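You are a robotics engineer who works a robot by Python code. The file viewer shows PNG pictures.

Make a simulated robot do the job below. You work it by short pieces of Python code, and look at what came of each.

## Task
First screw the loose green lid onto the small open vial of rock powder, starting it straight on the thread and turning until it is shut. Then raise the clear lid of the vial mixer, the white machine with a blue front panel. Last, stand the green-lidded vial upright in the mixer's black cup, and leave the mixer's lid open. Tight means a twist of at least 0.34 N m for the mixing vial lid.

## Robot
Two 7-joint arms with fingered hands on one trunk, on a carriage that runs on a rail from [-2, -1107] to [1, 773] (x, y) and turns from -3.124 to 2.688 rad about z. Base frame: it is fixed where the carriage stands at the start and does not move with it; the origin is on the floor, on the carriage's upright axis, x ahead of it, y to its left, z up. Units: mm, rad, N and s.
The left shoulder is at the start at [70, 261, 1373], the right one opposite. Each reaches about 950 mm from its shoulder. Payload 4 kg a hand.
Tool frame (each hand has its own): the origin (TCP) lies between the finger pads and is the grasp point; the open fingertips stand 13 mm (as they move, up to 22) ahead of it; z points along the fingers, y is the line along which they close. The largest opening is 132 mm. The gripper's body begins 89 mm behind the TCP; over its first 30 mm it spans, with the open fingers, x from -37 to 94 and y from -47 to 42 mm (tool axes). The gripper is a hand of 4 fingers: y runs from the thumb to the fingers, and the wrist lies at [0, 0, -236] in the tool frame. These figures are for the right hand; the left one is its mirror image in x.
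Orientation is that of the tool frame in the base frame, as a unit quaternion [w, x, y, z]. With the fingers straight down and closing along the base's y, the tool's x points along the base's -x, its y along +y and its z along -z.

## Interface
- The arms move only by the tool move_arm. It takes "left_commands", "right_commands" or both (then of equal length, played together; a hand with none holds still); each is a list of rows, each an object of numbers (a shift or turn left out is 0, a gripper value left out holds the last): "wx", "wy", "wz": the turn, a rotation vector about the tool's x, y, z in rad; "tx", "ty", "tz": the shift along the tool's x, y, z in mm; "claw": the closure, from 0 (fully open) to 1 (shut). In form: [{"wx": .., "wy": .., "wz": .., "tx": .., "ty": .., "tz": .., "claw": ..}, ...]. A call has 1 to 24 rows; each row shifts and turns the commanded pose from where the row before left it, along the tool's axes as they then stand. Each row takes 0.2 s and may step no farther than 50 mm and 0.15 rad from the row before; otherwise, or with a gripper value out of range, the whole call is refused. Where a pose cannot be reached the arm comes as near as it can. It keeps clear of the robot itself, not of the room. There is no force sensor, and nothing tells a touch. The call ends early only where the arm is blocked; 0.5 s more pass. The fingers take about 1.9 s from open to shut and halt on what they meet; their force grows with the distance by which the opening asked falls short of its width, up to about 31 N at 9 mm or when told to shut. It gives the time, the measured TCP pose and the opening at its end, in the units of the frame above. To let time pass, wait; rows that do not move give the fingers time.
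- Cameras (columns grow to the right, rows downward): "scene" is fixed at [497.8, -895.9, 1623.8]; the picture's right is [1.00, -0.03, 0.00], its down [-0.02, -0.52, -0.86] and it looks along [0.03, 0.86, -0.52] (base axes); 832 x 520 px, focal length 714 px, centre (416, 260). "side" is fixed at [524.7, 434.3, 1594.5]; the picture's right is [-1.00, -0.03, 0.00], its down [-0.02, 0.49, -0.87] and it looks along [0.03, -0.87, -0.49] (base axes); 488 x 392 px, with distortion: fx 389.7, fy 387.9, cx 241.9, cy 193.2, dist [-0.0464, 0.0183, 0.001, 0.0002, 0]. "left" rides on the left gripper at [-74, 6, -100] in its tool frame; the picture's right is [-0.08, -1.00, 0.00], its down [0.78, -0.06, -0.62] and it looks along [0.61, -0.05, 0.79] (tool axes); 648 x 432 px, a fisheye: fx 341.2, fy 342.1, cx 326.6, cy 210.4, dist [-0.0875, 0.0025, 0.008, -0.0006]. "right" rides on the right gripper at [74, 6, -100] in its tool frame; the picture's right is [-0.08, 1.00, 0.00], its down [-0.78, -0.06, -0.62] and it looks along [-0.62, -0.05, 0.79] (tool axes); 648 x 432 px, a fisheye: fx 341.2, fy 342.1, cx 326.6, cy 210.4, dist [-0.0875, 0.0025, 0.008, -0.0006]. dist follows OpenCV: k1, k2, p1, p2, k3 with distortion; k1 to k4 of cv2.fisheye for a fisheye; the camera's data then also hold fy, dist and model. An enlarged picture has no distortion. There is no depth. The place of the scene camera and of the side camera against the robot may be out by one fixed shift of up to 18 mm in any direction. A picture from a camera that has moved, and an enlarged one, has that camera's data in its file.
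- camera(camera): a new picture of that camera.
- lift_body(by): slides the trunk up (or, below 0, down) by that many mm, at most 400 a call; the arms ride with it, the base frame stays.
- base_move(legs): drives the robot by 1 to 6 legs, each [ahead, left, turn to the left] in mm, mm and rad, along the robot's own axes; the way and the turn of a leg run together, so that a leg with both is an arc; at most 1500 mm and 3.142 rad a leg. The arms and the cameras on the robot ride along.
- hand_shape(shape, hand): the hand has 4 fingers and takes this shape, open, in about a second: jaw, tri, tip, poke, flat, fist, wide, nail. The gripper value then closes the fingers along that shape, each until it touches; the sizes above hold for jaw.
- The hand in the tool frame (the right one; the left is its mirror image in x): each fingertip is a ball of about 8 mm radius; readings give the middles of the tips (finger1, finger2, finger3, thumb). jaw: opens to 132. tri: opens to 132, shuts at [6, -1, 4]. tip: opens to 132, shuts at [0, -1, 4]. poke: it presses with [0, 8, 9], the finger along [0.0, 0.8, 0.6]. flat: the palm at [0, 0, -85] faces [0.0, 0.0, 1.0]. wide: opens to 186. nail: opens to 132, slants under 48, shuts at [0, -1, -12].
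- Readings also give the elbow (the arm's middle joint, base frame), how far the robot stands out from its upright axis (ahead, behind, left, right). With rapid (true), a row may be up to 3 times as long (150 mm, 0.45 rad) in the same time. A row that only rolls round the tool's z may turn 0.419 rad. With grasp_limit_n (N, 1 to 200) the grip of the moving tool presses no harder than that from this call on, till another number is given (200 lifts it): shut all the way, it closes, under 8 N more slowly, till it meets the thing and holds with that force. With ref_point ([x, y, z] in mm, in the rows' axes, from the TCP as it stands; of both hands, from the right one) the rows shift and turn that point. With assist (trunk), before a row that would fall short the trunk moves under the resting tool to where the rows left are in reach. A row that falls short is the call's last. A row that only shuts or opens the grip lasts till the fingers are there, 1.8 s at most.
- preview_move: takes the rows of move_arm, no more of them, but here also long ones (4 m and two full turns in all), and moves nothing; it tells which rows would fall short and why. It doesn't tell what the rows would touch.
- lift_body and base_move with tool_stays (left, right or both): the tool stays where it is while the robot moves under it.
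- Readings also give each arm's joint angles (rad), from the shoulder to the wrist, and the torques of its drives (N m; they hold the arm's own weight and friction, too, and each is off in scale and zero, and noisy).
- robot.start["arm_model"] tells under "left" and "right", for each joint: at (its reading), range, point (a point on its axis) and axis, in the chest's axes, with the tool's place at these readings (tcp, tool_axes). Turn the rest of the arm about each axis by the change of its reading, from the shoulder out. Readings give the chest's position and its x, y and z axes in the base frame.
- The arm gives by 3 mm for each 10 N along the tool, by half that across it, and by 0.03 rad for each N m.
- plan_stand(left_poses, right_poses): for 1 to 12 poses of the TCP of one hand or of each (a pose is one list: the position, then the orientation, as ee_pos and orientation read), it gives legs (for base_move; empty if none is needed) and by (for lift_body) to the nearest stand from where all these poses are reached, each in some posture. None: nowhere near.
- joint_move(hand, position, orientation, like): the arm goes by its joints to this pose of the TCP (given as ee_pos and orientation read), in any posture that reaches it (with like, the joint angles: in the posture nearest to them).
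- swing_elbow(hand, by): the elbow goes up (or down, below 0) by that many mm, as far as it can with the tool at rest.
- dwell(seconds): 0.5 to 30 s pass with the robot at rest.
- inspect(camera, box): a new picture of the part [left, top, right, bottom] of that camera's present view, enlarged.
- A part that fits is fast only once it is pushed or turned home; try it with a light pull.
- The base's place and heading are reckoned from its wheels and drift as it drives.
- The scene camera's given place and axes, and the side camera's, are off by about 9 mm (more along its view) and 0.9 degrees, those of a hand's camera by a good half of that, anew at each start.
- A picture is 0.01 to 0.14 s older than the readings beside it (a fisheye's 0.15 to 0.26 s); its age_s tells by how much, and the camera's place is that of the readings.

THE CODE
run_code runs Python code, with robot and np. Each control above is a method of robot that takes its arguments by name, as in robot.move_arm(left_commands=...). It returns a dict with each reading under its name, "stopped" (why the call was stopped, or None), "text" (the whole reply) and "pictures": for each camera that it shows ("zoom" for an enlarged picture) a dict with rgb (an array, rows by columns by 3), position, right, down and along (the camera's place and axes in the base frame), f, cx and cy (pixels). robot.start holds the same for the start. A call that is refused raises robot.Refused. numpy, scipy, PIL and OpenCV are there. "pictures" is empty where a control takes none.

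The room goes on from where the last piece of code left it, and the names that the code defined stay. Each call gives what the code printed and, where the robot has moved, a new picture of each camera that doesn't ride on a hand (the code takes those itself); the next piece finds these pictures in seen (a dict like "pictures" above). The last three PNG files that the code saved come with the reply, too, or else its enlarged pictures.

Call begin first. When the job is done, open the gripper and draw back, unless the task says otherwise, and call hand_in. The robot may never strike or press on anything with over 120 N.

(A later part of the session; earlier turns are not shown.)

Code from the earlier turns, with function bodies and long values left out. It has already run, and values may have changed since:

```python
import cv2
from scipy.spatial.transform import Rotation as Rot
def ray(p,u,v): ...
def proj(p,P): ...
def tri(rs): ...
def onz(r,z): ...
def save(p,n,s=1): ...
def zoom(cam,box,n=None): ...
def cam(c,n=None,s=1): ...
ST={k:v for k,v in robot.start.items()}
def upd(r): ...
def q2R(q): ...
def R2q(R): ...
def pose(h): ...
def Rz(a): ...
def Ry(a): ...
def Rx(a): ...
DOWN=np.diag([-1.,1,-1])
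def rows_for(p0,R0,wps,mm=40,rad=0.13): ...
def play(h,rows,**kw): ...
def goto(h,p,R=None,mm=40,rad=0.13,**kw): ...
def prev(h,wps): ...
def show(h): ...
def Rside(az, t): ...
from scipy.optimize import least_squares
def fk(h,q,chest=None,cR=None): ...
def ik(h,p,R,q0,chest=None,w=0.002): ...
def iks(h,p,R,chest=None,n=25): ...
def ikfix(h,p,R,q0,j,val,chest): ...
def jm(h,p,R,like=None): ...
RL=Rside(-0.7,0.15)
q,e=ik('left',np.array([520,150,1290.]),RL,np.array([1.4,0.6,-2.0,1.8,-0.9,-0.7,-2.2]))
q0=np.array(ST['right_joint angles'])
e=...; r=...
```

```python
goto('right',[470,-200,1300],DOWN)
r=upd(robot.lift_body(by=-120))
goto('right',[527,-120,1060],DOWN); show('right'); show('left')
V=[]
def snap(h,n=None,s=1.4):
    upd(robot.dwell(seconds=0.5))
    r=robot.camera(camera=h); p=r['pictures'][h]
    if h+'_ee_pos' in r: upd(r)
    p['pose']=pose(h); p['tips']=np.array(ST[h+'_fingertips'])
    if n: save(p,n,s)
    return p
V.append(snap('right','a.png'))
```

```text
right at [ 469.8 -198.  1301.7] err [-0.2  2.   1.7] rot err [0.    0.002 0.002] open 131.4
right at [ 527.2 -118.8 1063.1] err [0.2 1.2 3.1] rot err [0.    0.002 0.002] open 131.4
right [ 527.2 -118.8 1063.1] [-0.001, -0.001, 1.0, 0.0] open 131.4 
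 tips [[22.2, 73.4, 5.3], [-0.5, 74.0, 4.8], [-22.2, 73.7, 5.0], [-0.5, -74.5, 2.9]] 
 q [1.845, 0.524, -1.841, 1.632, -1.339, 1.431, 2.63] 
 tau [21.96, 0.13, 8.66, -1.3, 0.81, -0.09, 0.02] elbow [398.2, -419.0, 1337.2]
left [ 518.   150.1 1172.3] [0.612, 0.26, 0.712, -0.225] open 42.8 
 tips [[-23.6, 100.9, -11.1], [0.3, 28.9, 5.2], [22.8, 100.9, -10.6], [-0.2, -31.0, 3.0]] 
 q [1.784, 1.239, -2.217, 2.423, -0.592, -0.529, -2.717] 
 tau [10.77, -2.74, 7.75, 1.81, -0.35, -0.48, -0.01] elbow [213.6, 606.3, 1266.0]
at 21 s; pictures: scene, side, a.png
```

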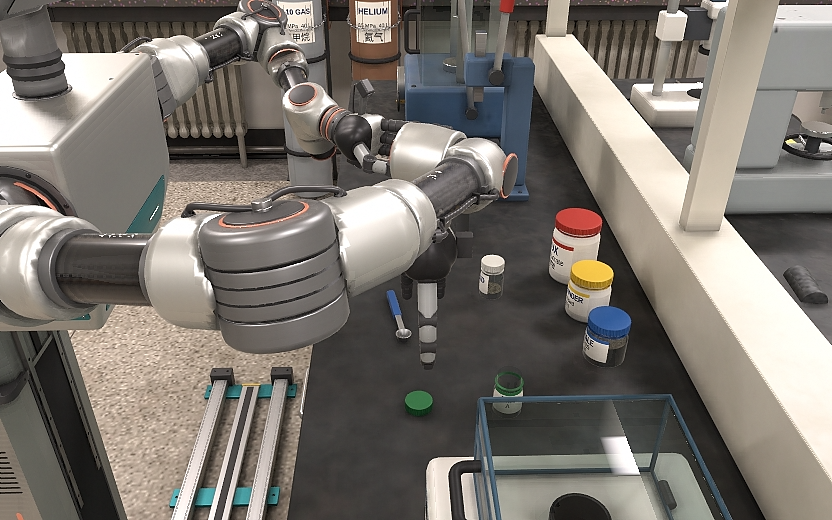

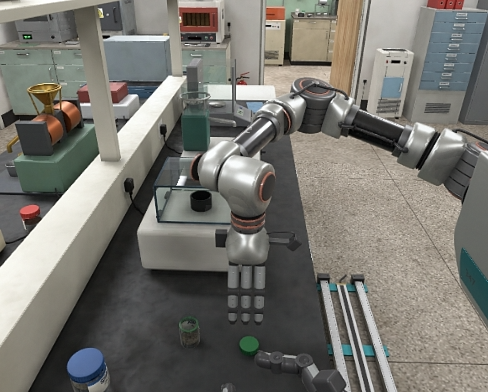

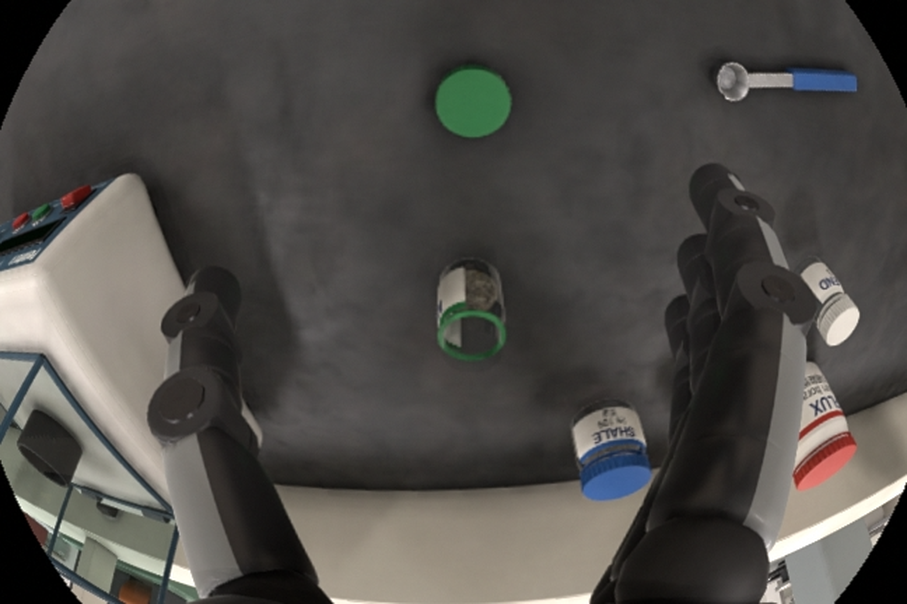

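```python
LID=np.array([527,-120,918.]); VIAL=np.array([653,-131,962.])
def zoomat(h,p,P,half=(54,36),n=None):
    u,v=proj(p,P)[0]
    u=np.clip(u,half[0],p['rgb'].shape[1]-half[0]); v=np.clip(v,half[1],p['rgb'].shape[0]-half[1])
    z=zoom(h,[u-half[0],v-half[1],u+half[0],v+half[1]],n)
    z['pose']=p.get('pose'); return z
OBS=[]
def look(h='right'):
    p=snap(h); o=dict(full=p,lid=zoomat(h,p,LID,(66,44)),vial=zoomat(h,p,VIAL-[0,0,15],(84,56)),h=h); OBS.append(o); return o
o=look()
print({a:b for a,b in o['lid'].items() if a!='rgb'},o['lid']['rgb'].shape)
for P,yaw in (([590,-150,1060],np.pi/2),([640,-125,1060],np.pi*0.98),([590,-100,1060],1.45*np.pi)):
    goto('right',P,Rz(yaw)@DOWN); look()
def mosaic(ims,n,cols=2,s=1):
    h=max(i.shape[0] for i in ims);w=max(i.shape[1] for i in ims);rws=(len(ims)+cols-1)//cols
    M=np.zeros((h*rws,w*cols,3),np.uint8)
    for k,i in enumerate(ims): M[(k//cols)*h:(k//cols)*h+i.shape[0],(k%cols)*w:(k%cols)*w+i.shape[1]]=i
    save(dict(rgb=M),n,s)
mosaic([o['full']['rgb'] for o in OBS],'a.png');mosaic([o['lid']['rgb'] for o in OBS],'b.png');mosaic([o['vial']['rgb'] for o in OBS],'c.png')
show('right')
```

```text
{'position': array([ 454.4, -112.2, 1161.9]), 'right': array([0.075, 0.997, 0.001]), 'down': array([ 0.785, -0.06 ,  0.617]), 'along': array([ 0.615, -0.045, -0.787]), 'f': 1465.1, 'cx': 342.2, 'cy': 923.1, 'age_s': 0.234, 'pose': (array([ 527.5, -118.1, 1061.6]), array([[-1.   , -0.002, -0.002],
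       [-0.002,  1.   , -0.   ],
       [ 0.002,  0.   , -1.   ]]))} (648, 648, 3)
right at [ 588.3 -153.7 1059.4] err [-1.7 -3.7 -0.6] rot err [ 0.003 -0.008 -0.006] open 131.4
right at [ 639.7 -124.5 1060.2] err [-0.3  0.5  0.2] rot err [-0.006  0.     0.007] open 131.4
right at [ 590.7  -99.2 1060.6] err [0.7 0.8 0.6] rot err [ 0.001  0.008 -0.001] open 131.4
right [ 590.7  -99.3 1060.5] [-0.004, 0.761, 0.648, -0.005] open 131.4 
 tips [[22.2, 73.4, 5.3], [-0.5, 74.0, 4.8], [-22.2, 73.7, 5.0], [-0.5, -74.5, 2.9]] 
 q [1.696, 0.419, -1.651, 1.349, -1.443, 1.574, -2.056] 
 tau [23.99, 0.27, 8.41, -0.8, 0.9, -0.03, -0.03] elbow [419.5, -384.9, 1294.8]
at 32 s; pictures: scene, side, a.png, b.png, c.png
```

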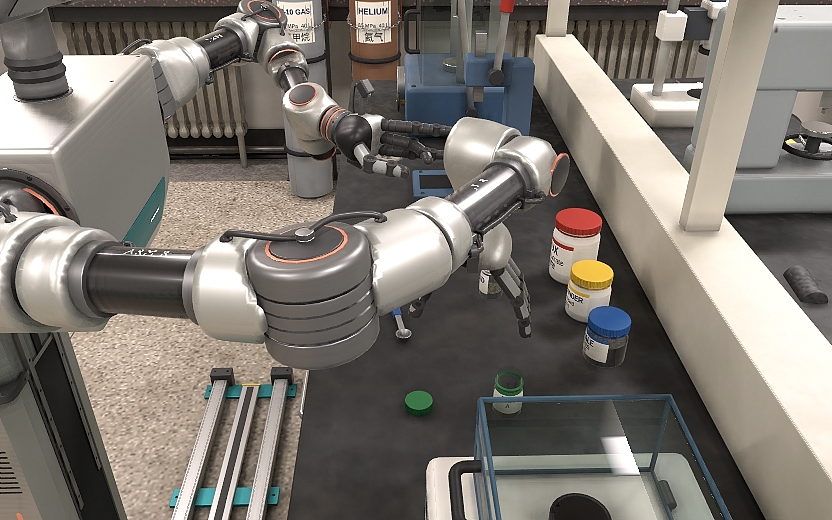

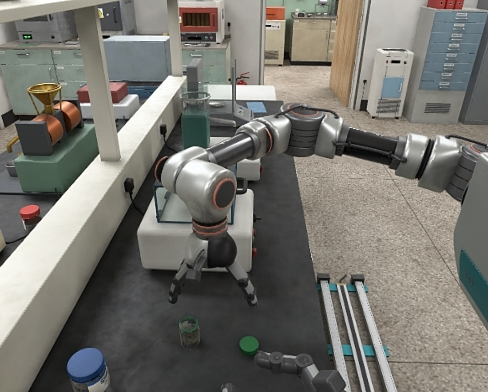

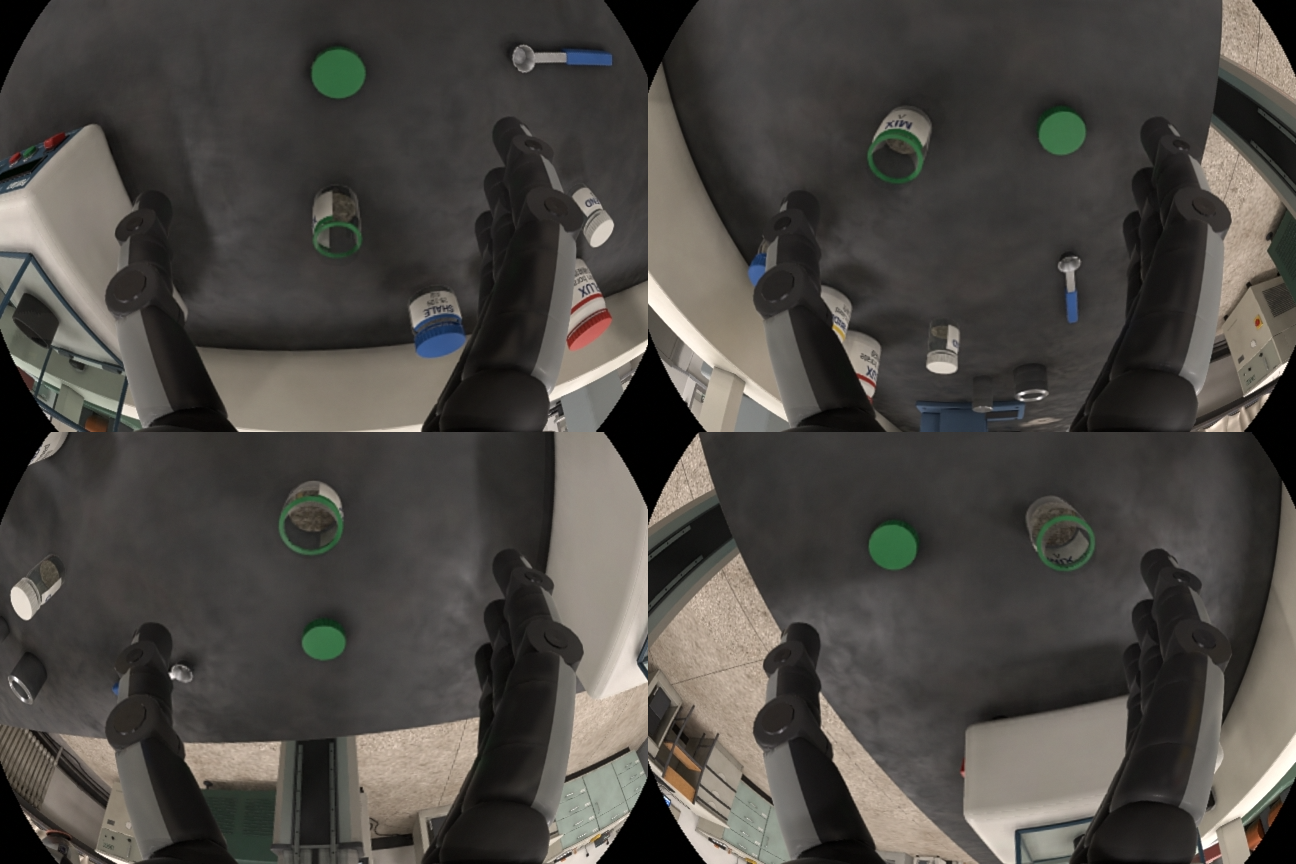

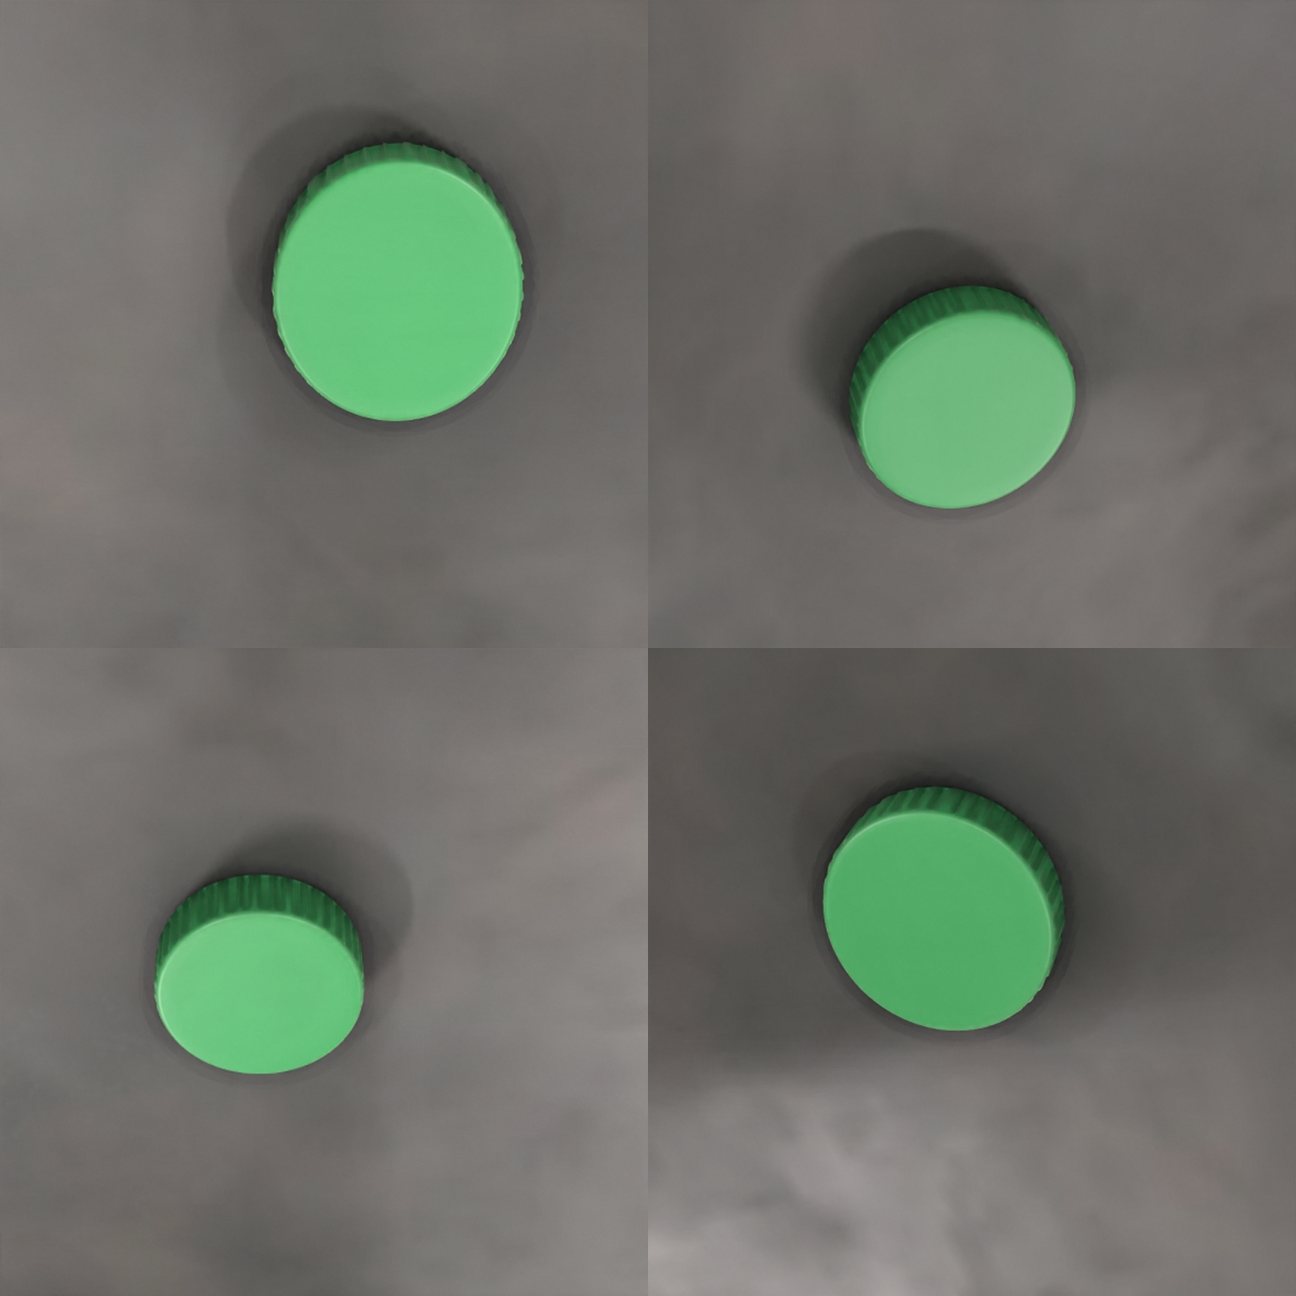

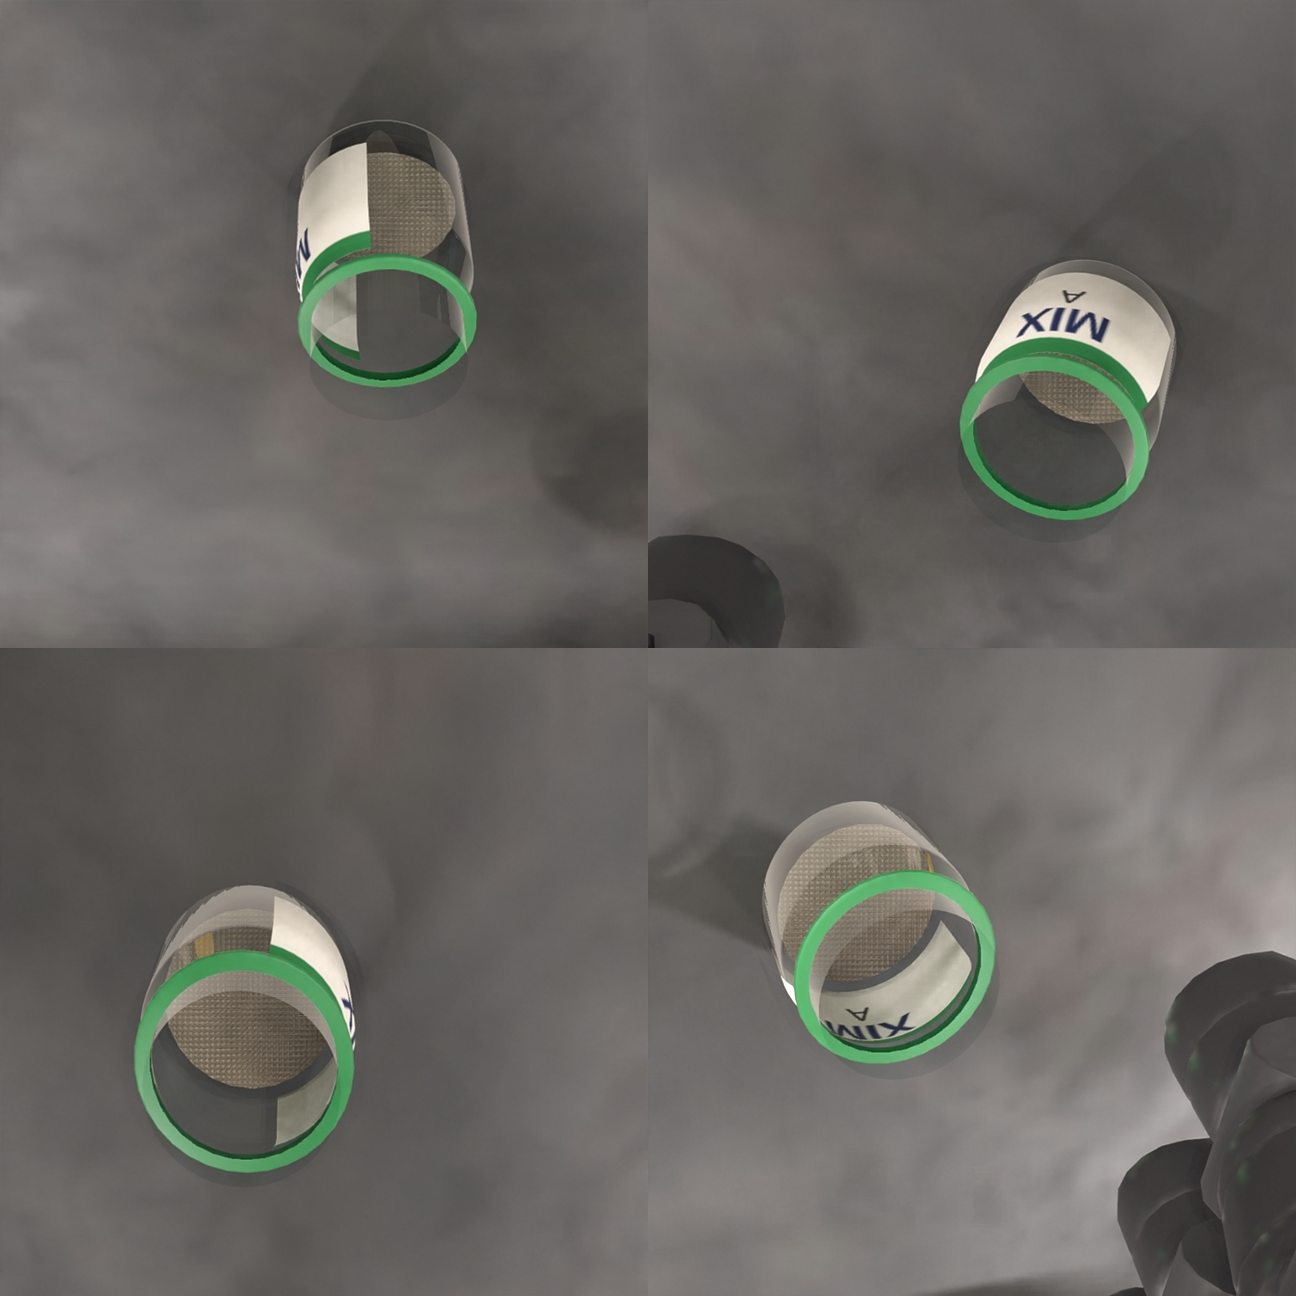

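```python
for P,R in (([600,-125,1040],Rz(np.pi)@DOWN@Ry(0.3)),([560,-125,1040],Rz(np.pi/2)@DOWN@Rx(0.25)),([560,-125,1030],DOWN@Ry(0.4)),([500,-125,1000],DOWN@Ry(-0.1))):
    goto('right',P,R); look()
def gmask(rgb):
    a=rgb.astype(float); g=(a[...,1]-(a[...,0]+a[...,2])/2)/(a[...,1]+15)
    return (cv2.GaussianBlur(g,(0,0),0.8)>0.16).astype(np.uint8)
def outline(z,n=90):
    m=gmask(z['rgb']); cs,_=cv2.findContours(m,cv2.RETR_EXTERNAL,cv2.CHAIN_APPROX_NONE)
    if not cs: return None
    c=max(cs,key=cv2.contourArea)[:,0].astype(float)
    H,W=m.shape
    c=c[(c[:,0]>2)&(c[:,1]>2)&(c[:,0]<W-3)&(c[:,1]<H-3)]
    return c[np.linspace(0,len(c)-1,n).astype(int)]+0.5
def corr(z,x):
    # x: camera shift (tool axes) and small turn (tool axes)
    P,R=z['pose']; D=R@Rot.from_rotvec(x[3:6]).as_matrix()@R.T
    o=dict(z); o['position']=np.array(z['position'])+R@x[:3]
    for k in('right','down','along'): o[k]=D@np.array(z[k])
    return o
TH=np.linspace(0,2*np.pi,72,endpoint=False)
def circ(c,r,R=np.eye(3)): return np.array(c)+r*(np.outer(np.cos(TH),R[:,0])+np.outer(np.sin(TH),R[:,1]))
def sil_res(z,pts,P3):
    uv=proj(z,P3); hull=cv2.convexHull(uv.astype(np.float32),returnPoints=False)[:,0]
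    A=uv[hull];B=np.roll(A,-1,0);E=B-A;N=np.stack([E[:,1],-E[:,0]],1);N/=np.linalg.norm(N,axis=1)[:,None]+1e-12
    if ((uv.mean(0)-A)*N).sum(1).mean()>0: N=-N
    d=((pts[:,None]-A[None])*N[None]).sum(2).max(1)
    return d/z['f']*np.dot(P3.mean(0)-z['position'],z['along'])
for o in OBS: o['lp']=outline(o['lid']); o['vp']=outline(o['vial'])
def res(x,det=False):
    out=[]
    for o in OBS:
        lid=np.vstack([circ([x[6],x[7],x[8]],x[9]),circ([x[6],x[7],x[8]-x[10]],x[9])])
        ring=np.vstack([circ([x[11],x[12],x[13]],x[14]),circ([x[11],x[12],x[13]-x[15]],x[14])])
        out.append(sil_res(corr(o['lid'],x),o['lp'],lid)); out.append(sil_res(corr(o['vial'],x),o['vp'],ring))
    if det: return out
    return np.r_[np.concatenate(out),x[:3]/20,x[3:6]*10]
x0=np.array([0,0,0,0,0,0,527,-120,918,20,15,653,-131,962,20.5,2.])
s=least_squares(res,x0,loss='soft_l1',f_scale=0.4,x_scale=np.r_[1,1,1,.005,.005,.005,np.ones(10)])
print(s.x); print([round(float(np.median(np.abs(r))),2) for r in res(s.x,True)])
mosaic([o[k]['rgb'] for o in OBS[4:] for k in('lid','vial')],'a.png',4,0.5)
```

```text
right at [ 601.4 -124.6 1040.8] err [1.4 0.4 0.8] rot err [ 0.008 -0.001 -0.001] open 131.4
right at [ 558.2 -126.8 1038.8] err [-1.8 -1.8 -1.2] rot err [ 0.003 -0.005 -0.002] open 131.4
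right at [ 561.2 -124.5 1029.5] err [ 1.2  0.5 -0.5] rot err [ 0.001  0.003 -0.006] open 131.4
right at [ 499.9 -125.8 1002.5] err [-0.1 -0.8  2.5] rot err [-0.006 -0.004  0.004] open 131.4
[   2.479    2.644   -4.746    0.006    0.002    0.003  518.943 -106.65   912.05    20.698   11.338  648.327 -116.808  956.684   20.583    3.658]
[0.49, 0.69, 0.77, 0.9, 0.07, 0.28, 0.82, 0.48, 0.24, 0.09, 0.24, 0.68, 0.56, 0.44, 0.17, 1.43]
at 44 s; pictures: scene, side, a.png
```

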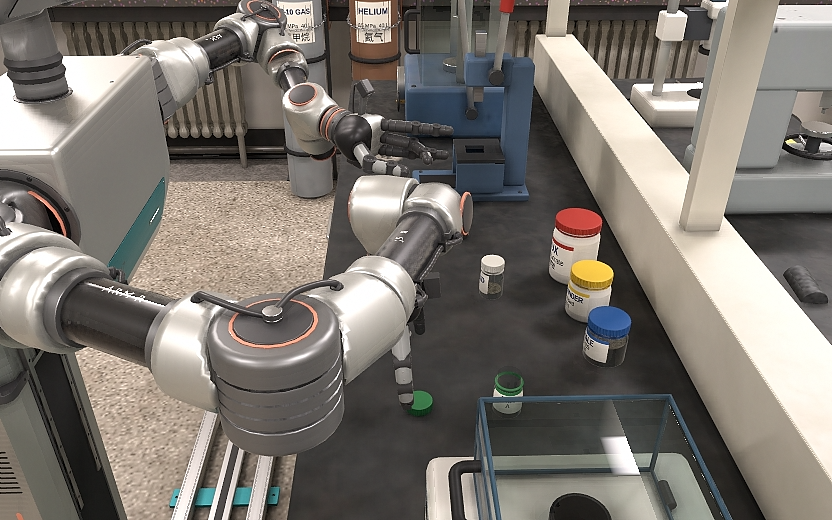

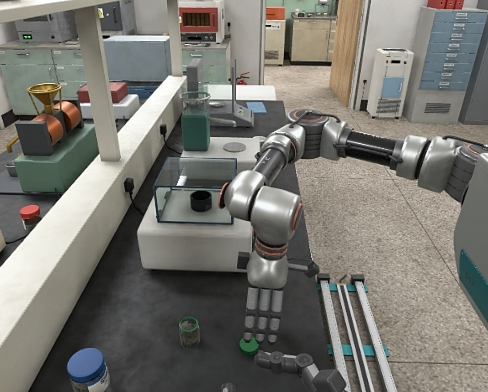

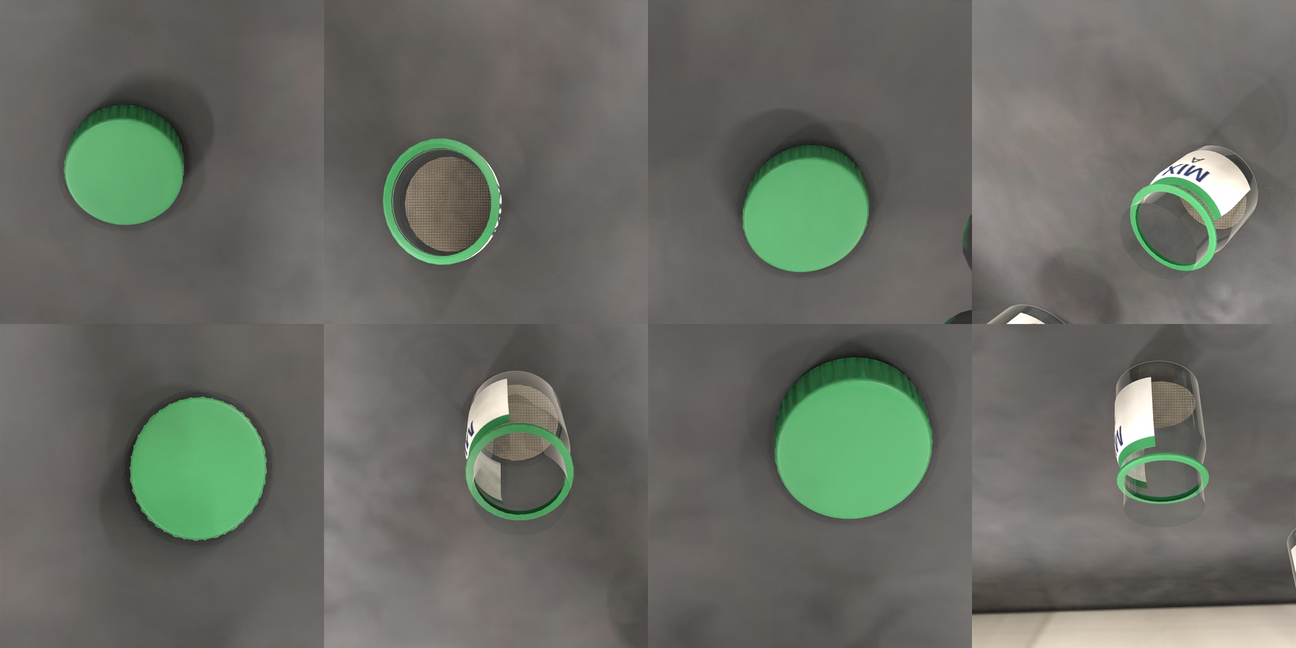

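```python
XC={'right':s.x[:6].copy()}
LID=np.array([518.9,-106.7,912.]); VIAL=np.array([648.3,-116.8,956.])
def over(z,curves,s=1):
    im=cv2.resize(z['rgb'],None,fx=s,fy=s,interpolation=cv2.INTER_CUBIC).copy()
    cols=[(255,0,0),(255,255,0),(0,255,255),(255,0,255),(0,0,255),(255,128,0)]
    for k,c in enumerate(curves):
        for u,v in proj(z,c)*s:
            if abs(u)<1e4 and abs(v)<1e4: cv2.circle(im,(int(round(u-.5)),int(round(v-.5))),1,cols[k%6],-1)
    return im
cv=[circ([*VIAL[:2],900],21),circ([*VIAL[:2],956],20.6),circ([*VIAL[:2],968],17.5),circ([*VIAL[:2],945],21)]
mosaic([over(corr(OBS[i]['vial'],XC['right']),cv) for i in(7,5,0,1)],'a.png')
cv=[circ([*LID[:2],900],20.5),circ([*LID[:2],913],20)]
mosaic([over(corr(OBS[i]['lid'],XC['right']),cv) for i in(7,2)],'b.png')
```

```text
at 44 s; pictures: a.png, b.png
```

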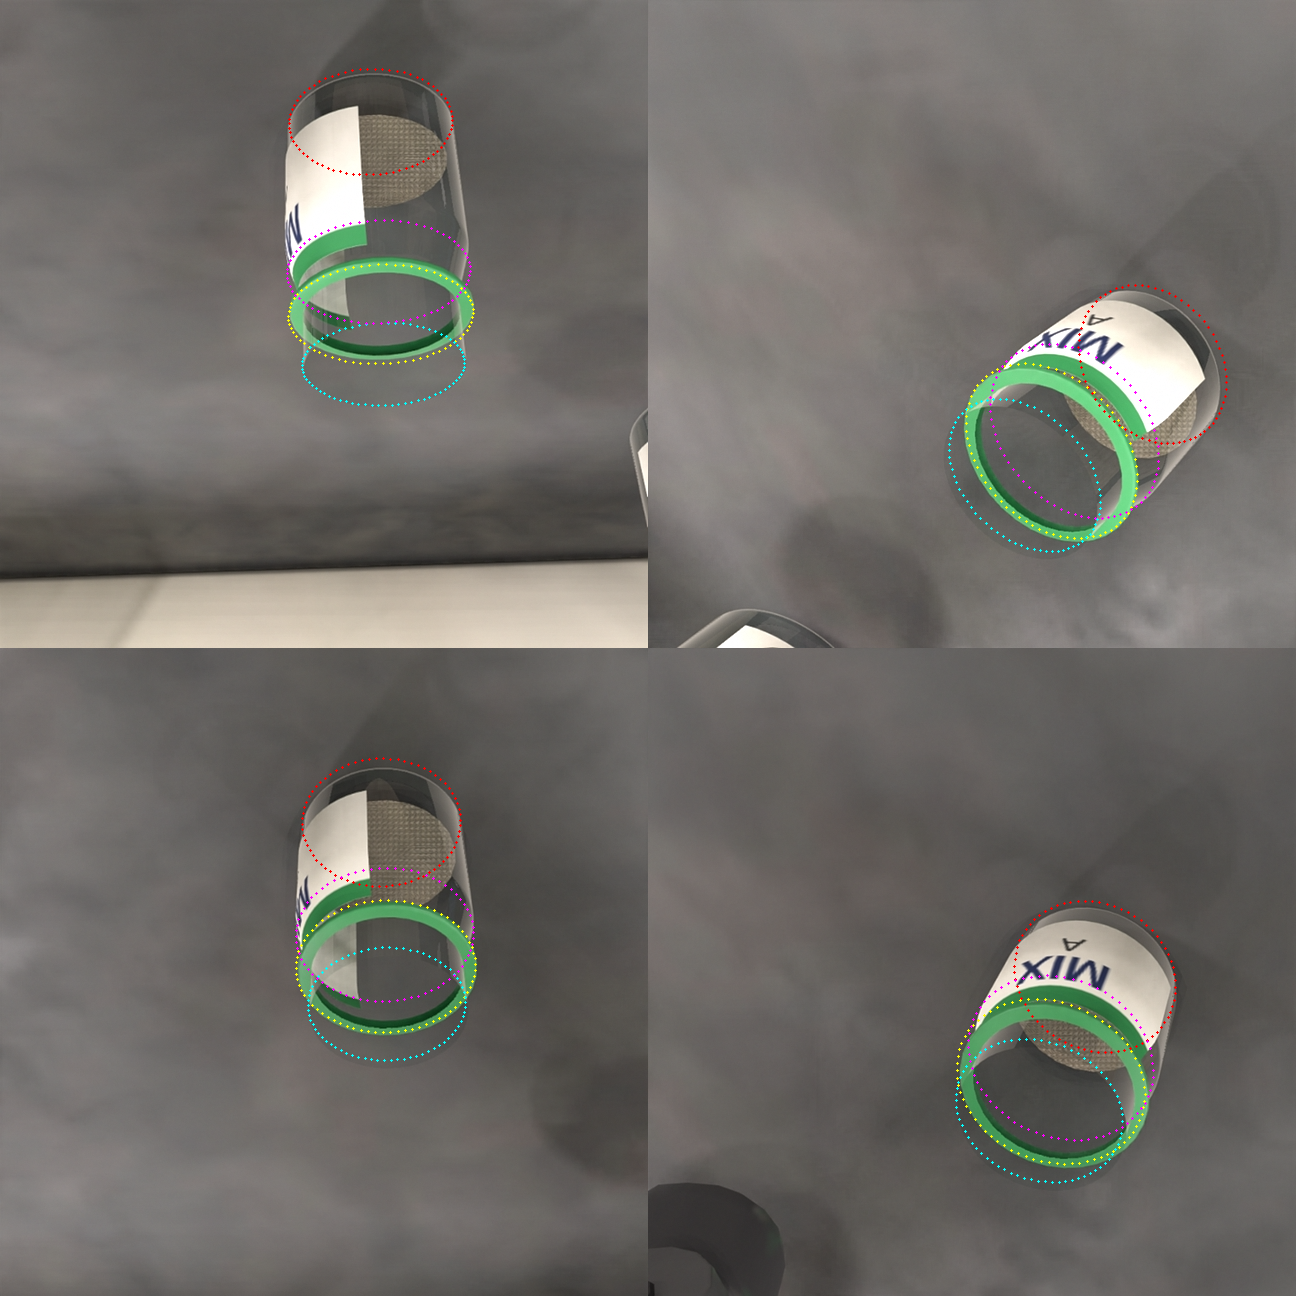

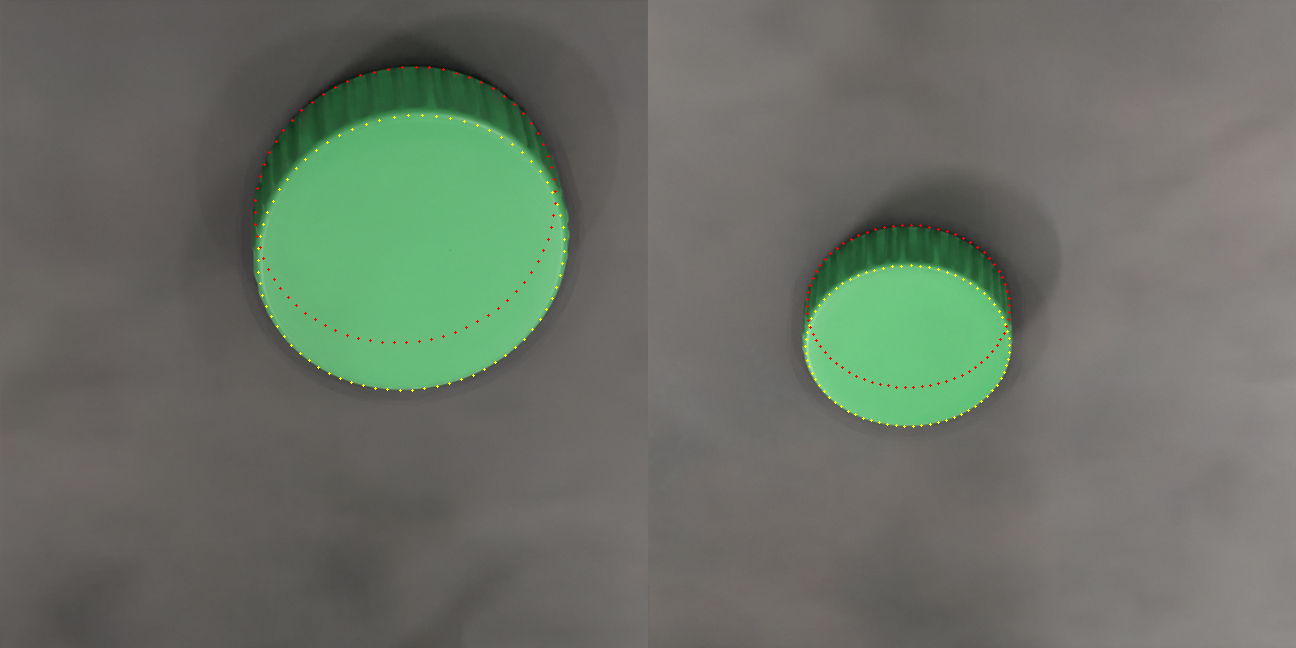

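```python
goto('right',[519,-107,990],DOWN)
z1=zoom('scene',[270,60,470,190],'a.png')
z2=zoom('side',[210,200,340,360],'b.png')
z3=zoom('scene',[340,220,520,420],'c.png')
show('left')
```

```text
right at [ 519.2 -107.4  989.4] err [ 0.2 -0.4 -0.6] rot err [ 0.004 -0.004 -0.006] open 131.4
left [ 520.   149.  1170.7] [0.611, 0.26, 0.713, -0.226] open 42.8 
 tips [[-23.6, 100.9, -11.1], [0.3, 28.9, 5.2], [22.8, 100.9, -10.6], [-0.2, -31.0, 3.0]] 
 q [1.794, 1.239, -2.218, 2.428, -0.578, -0.529, -2.724] 
 tau [11.31, -3.66, 7.81, 1.71, -0.29, -0.33, -0.02] elbow [212.8, 605.0, 1265.1]
at 45 s; pictures: scene, side, a.png, b.png, c.png
```

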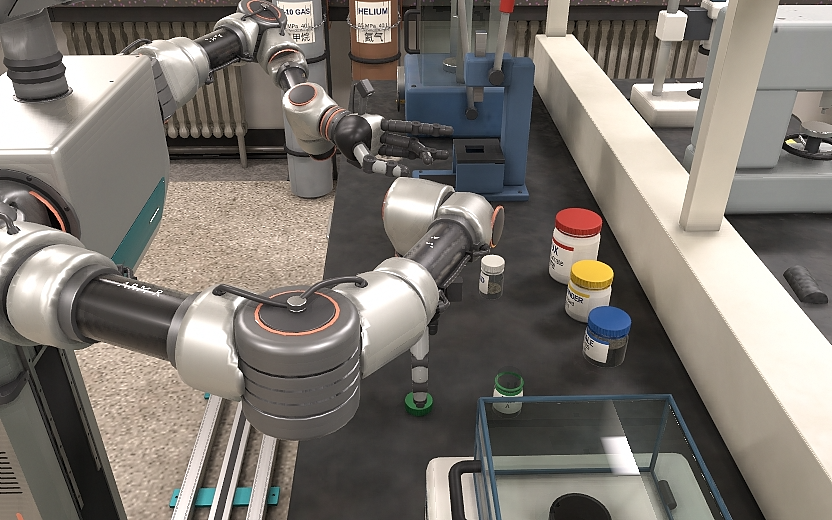

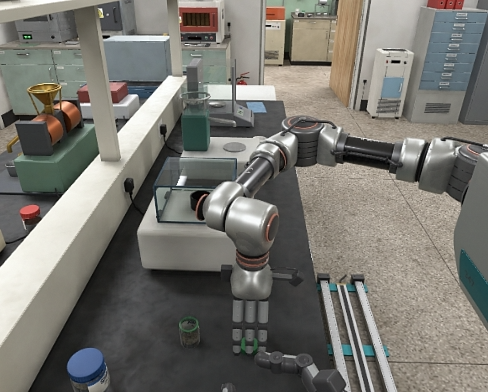

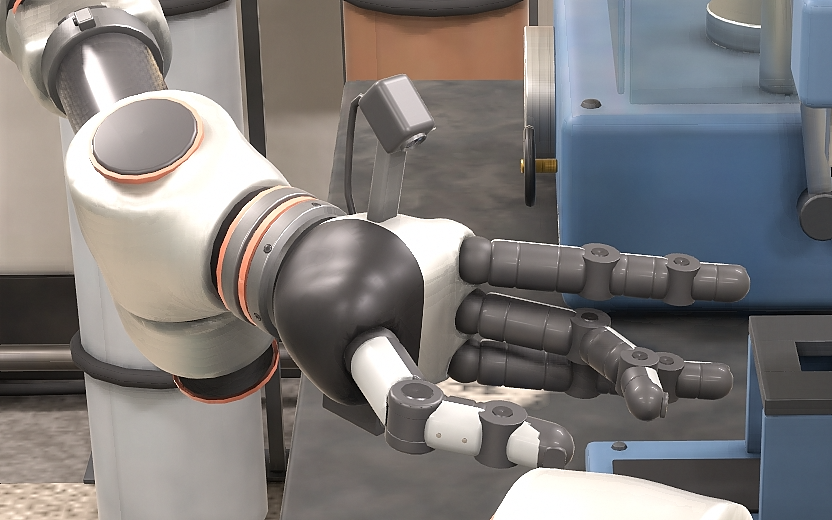

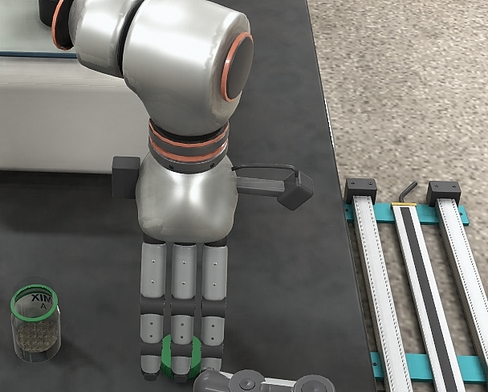

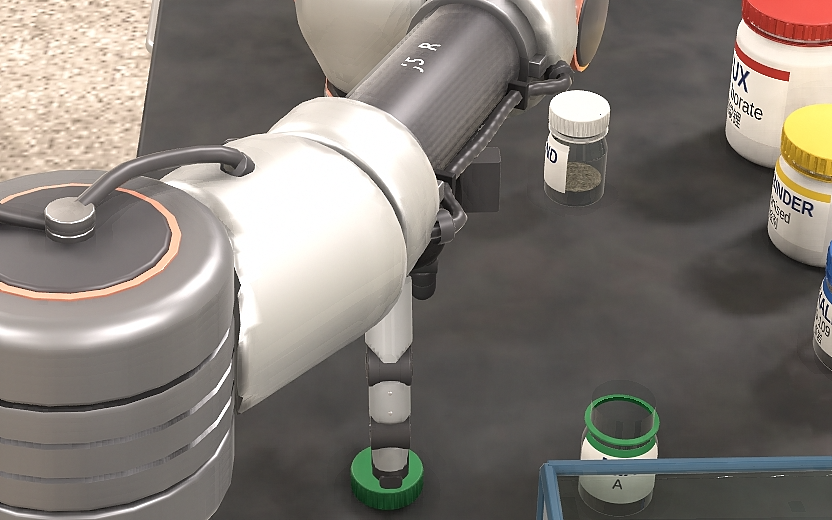

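```python
def claw(h,c,**kw):
    r=upd(robot.move_arm(**{h+'_commands':[dict(claw=float(c))]},**kw)); print(h,'open',ST[h+'_opening'],ST[h+'_fingertips']); return r
claw('right',0.52)
goto('right',[519,-106.5,935],DOWN,mm=20)
def fitlid(z,c0,h='right',r=20.6,H=12.3,free=(0,1)):
    pts=outline(z,150); zc=corr(z,XC[h])
    def f(x):
        c=np.array(c0,float); c[list(free)]=x
        return sil_res(zc,pts,np.vstack([circ(c,r),circ(c-[0,0,H],r)]))
    s=least_squares(f,np.array(c0,float)[list(free)],loss='cauchy',f_scale=0.3)
    return s.x,np.median(np.abs(s.fun))
p=snap('right','a.png'); z=zoomat('right',p,LID,(100,100),'b.png')
print(p['pose'][0],fitlid(z,[519,-107,912.5]),fitlid(z,[519,-107,912.5],free=(0,1,2)))
pc=corr(p,XC['right']); P,R=p['pose']
tips=p['tips']@R.T+P
def ballc(c,r,z):
    d=c-z['position'];d/=np.linalg.norm(d);a=np.cross(d,[0.3,1,0]);a/=np.linalg.norm(a);return circ(c,r,np.stack([a,np.cross(d,a),d],1))
save(dict(rgb=over(pc,[ballc(t,8,pc) for t in tips],2)),'a.png')
show('right')
```

```text
right open 63.5 [[23.9, 39.1, 5.9], [0.1, 39.2, 6.5], [-23.5, 38.7, 5.8], [0.4, -41.9, 3.7]]
right at [ 517.9 -106.7  933.9] err [-1.1 -0.2 -1.1] rot err [0.002 0.002 0.006] open 63.1
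[ 517.9 -107.1  934. ] (array([ 521.163, -106.671]), np.float64(0.36373384914327284)) (array([ 520.174, -106.609,  914.56 ]), np.float64(0.0666477682020675))
right [ 517.9 -107.1  934. ] [-0.001, -0.002, 1.0, 0.002] open 63.1 
 tips [[23.2, 38.4, 5.0], [-0.5, 38.3, 4.9], [-23.0, 39.5, 4.9], [0.1, -41.0, 4.1]] 
 q [1.494, 0.513, -1.688, 1.628, -1.642, 1.419, 2.691] 
 tau [22.38, 0.73, 8.66, 1.05, 0.89, 0.04, -0.03] elbow [410.4, -418.5, 1221.7]
at 49 s; pictures: scene, side, b.png, a.png
```

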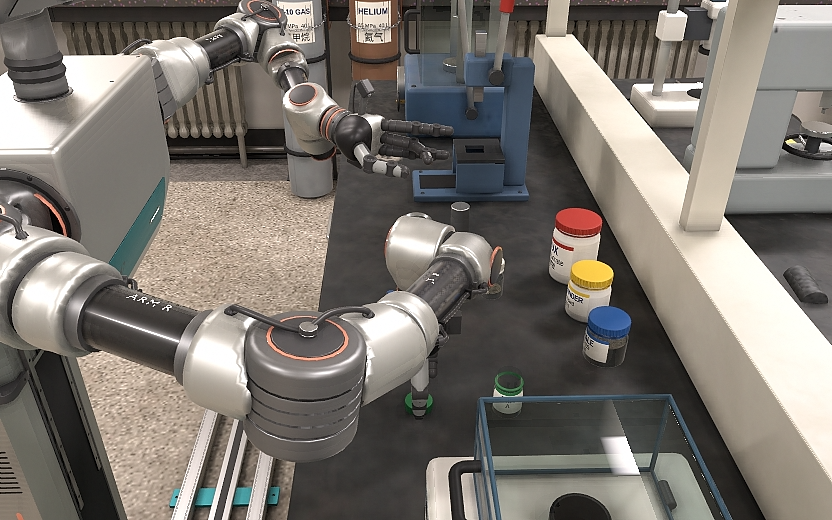

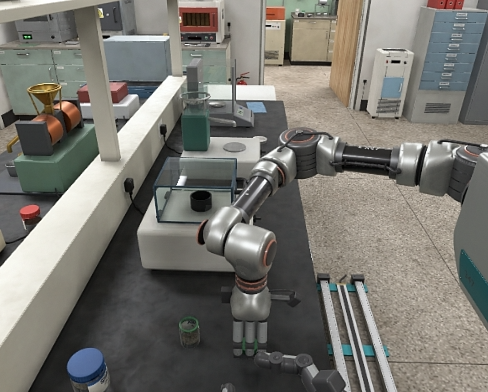

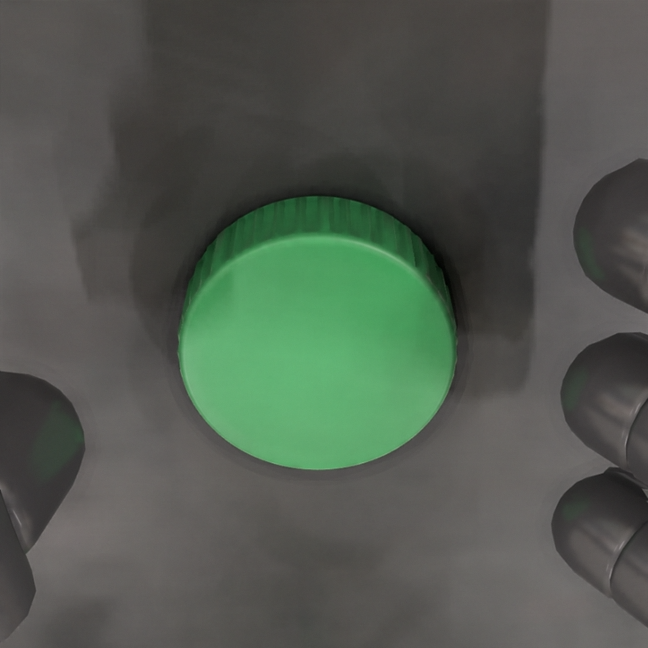

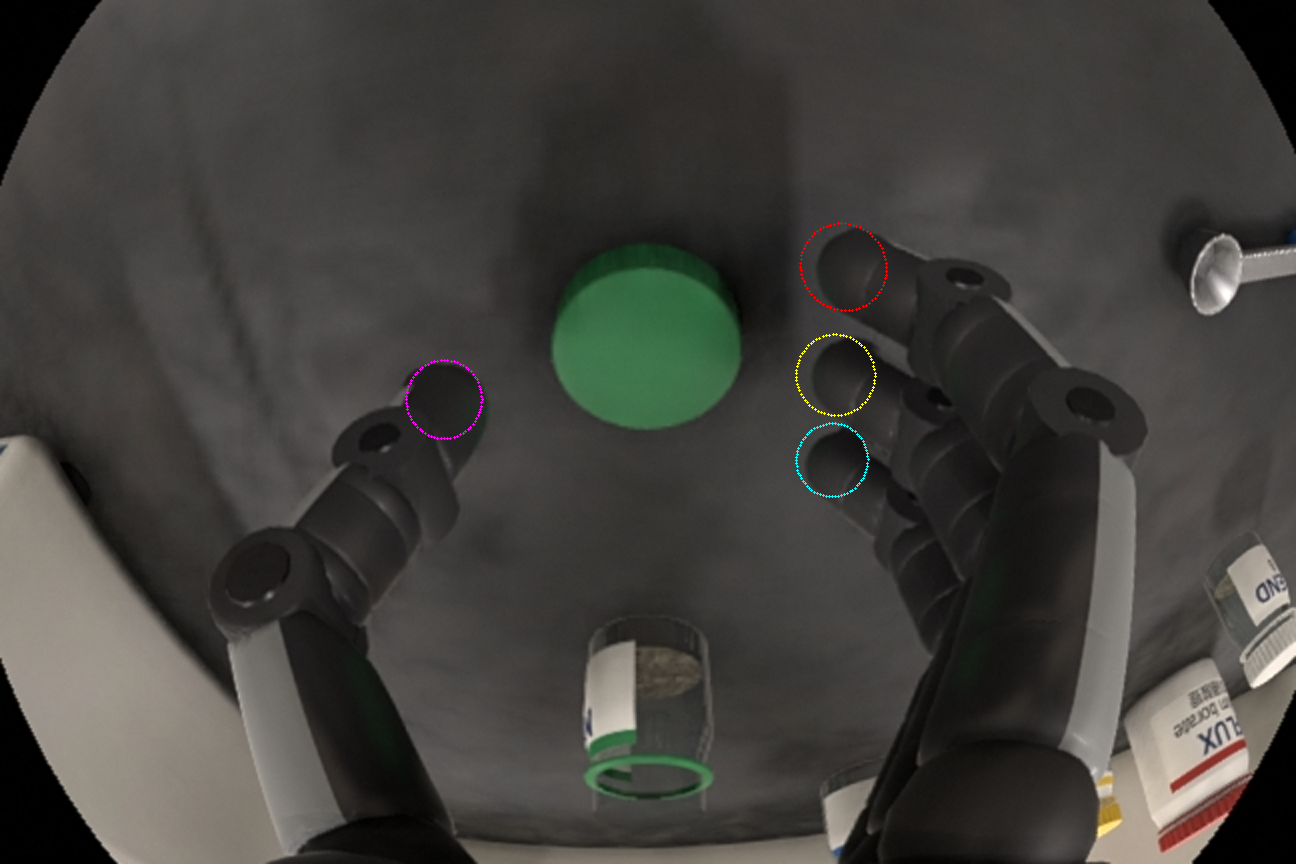

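```python
NEAR=[dict(lid=z,lp=outline(z,90))]
for yaw in (np.pi/2,np.pi*0.99,1.45*np.pi):
    goto('right',[519,-106.7,936],Rz(yaw)@DOWN)
    p=snap('right'); z=zoomat('right',p,LID,(80,80)); NEAR.append(dict(lid=z,lp=outline(z,90)))
    print(fitlid(z,[519,-107,912.5],free=(0,1,2)))
ALL=OBS+NEAR
for o in ALL:
    z=o['lid'];P,R=z['pose'];print(R.T@(z['position']-P),R.T@z['along'])
def corr2(z,x,n):
    o=corr(z,x); P,R=z['pose']; D=Rot.from_rotvec(n[3:]).as_matrix()
    o['position']=P+n[:3]+D@(o['position']-P)
    for k in('right','down','along'): o[k]=D@o[k]
    return o
def res2(x):
    out=[]
    lid=np.vstack([circ([x[6],x[7],x[8]],x[9]-0.5),circ([x[6],x[7],x[8]-0.8],x[9]),circ([x[6],x[7],x[8]-x[10]],x[9])])
    ring=np.vstack([circ([x[11],x[12],x[13]],x[14]),circ([x[11],x[12],x[13]-x[15]],x[14])])
    for i,o in enumerate(ALL):
        n=x[16+6*i:22+6*i]
        out.append(sil_res(corr2(o['lid'],x,n),o['lp'][::2],lid)/0.2)
        if 'vp' in o: out.append(sil_res(corr2(o['vial'],x,n),o['vp'][::2],ring)/0.2)
        out.append(n/np.r_[.6,.6,.6,.002,.002,.002])
    return np.r_[np.concatenate(out),x[:3]/4,x[3:6]/0.008]
x0=np.r_[s.x,np.zeros(6*len(ALL))]
s2=least_squares(res2,x0,loss='cauchy',f_scale=1.5,x_scale=np.r_[1,1,1,.005,.005,.005,np.ones(10),np.tile([1,1,1,.003,.003,.003],len(ALL))],max_nfev=25)
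print(s2.x[:16]);print(s2.x[16:].reshape(-1,6)); print(np.sqrt(np.diag(np.linalg.inv(s2.jac.T@s2.jac)))[:16])
```

```text
right at [ 519.5 -105.7  936.3] err [0.5 1.  0.3] rot err [ 0.001 -0.001  0.   ] open 63.1
(array([ 520.275, -106.293,  914.209]), np.float64(0.07037792992882391))
right at [ 518.5 -107.   937.1] err [-0.5 -0.3  1.1] rot err [-0.006  0.002  0.005] open 63.1
(array([ 519.05 , -108.458,  913.749]), np.float64(0.07178081672169478))
right at [ 518.6 -107.   934.7] err [-0.4 -0.3 -1.3] rot err [ 0.     0.    -0.007] open 63.1
(array([ 519.911, -106.486,  913.945]), np.float64(0.05992932377503256))
[  73.289    6.046 -100.154] [-0.616 -0.046  0.786]
[  72.358    6.74  -100.268] [-0.616 -0.047  0.786]
[ 73.744   5.846 -99.661] [-0.617 -0.05   0.786]
[ 74.092   4.289 -98.342] [-0.614 -0.046  0.788]
[ 72.414   6.265 -98.924] [-0.612 -0.051  0.789]
[ 71.637   4.959 -99.624] [-0.615 -0.049  0.787]
[  74.77     5.713 -100.209] [-0.614 -0.049  0.788]
[ 74.376   5.857 -98.702] [-0.614 -0.047  0.788]
[ 72.977   5.89  -99.432] [-0.614 -0.046  0.788]
[  72.365    4.739 -100.296] [-0.613 -0.048  0.788]
[ 73.386   5.84  -99.207] [-0.614 -0.046  0.788]
[  74.469    3.476 -100.   ] [-0.614 -0.046  0.788]
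[   2.161    0.961   -0.415   -0.003   -0.006    0.005  519.837 -106.81   913.535   20.327   12.018  647.335 -117.077  956.032   20.218    1.422]
[[-0.632 -0.261 -0.458 -0.     0.001 -0.001]
 [ 1.105 -0.065 -1.094 -0.002 -0.001  0.001]
 [-0.202  0.278 -0.376  0.    -0.    -0.   ]
 [-0.248 -0.238  0.857 -0.001 -0.     0.001]
 [-0.16   0.082 -0.03   0.001  0.003 -0.001]
 [-0.022 -0.877  0.24  -0.002  0.001  0.   ]
 [-0.057  0.637 -0.467 -0.    -0.001 -0.   ]
 [ 0.429  0.153  0.461 -0.    -0.006  0.001]
 [ 0.007  0.314 -0.217  0.     0.    -0.   ]
 [-0.9   -0.224  0.004 -0.     0.    -0.   ]
 [ 0.529  1.139  0.514  0.    -0.     0.   ]
 [ 0.408 -0.707  0.341 -0.    -0.    -0.   ]]
[0.577 0.652 1.345 0.001 0.002 0.005 0.308 0.343 1.281 0.081 0.129 0.403 0.473 1.281 0.083 0.127]
at 59 s; pictures: scene, side, 092_zoom.png, 096_zoom.png, 100_zoom.png
```

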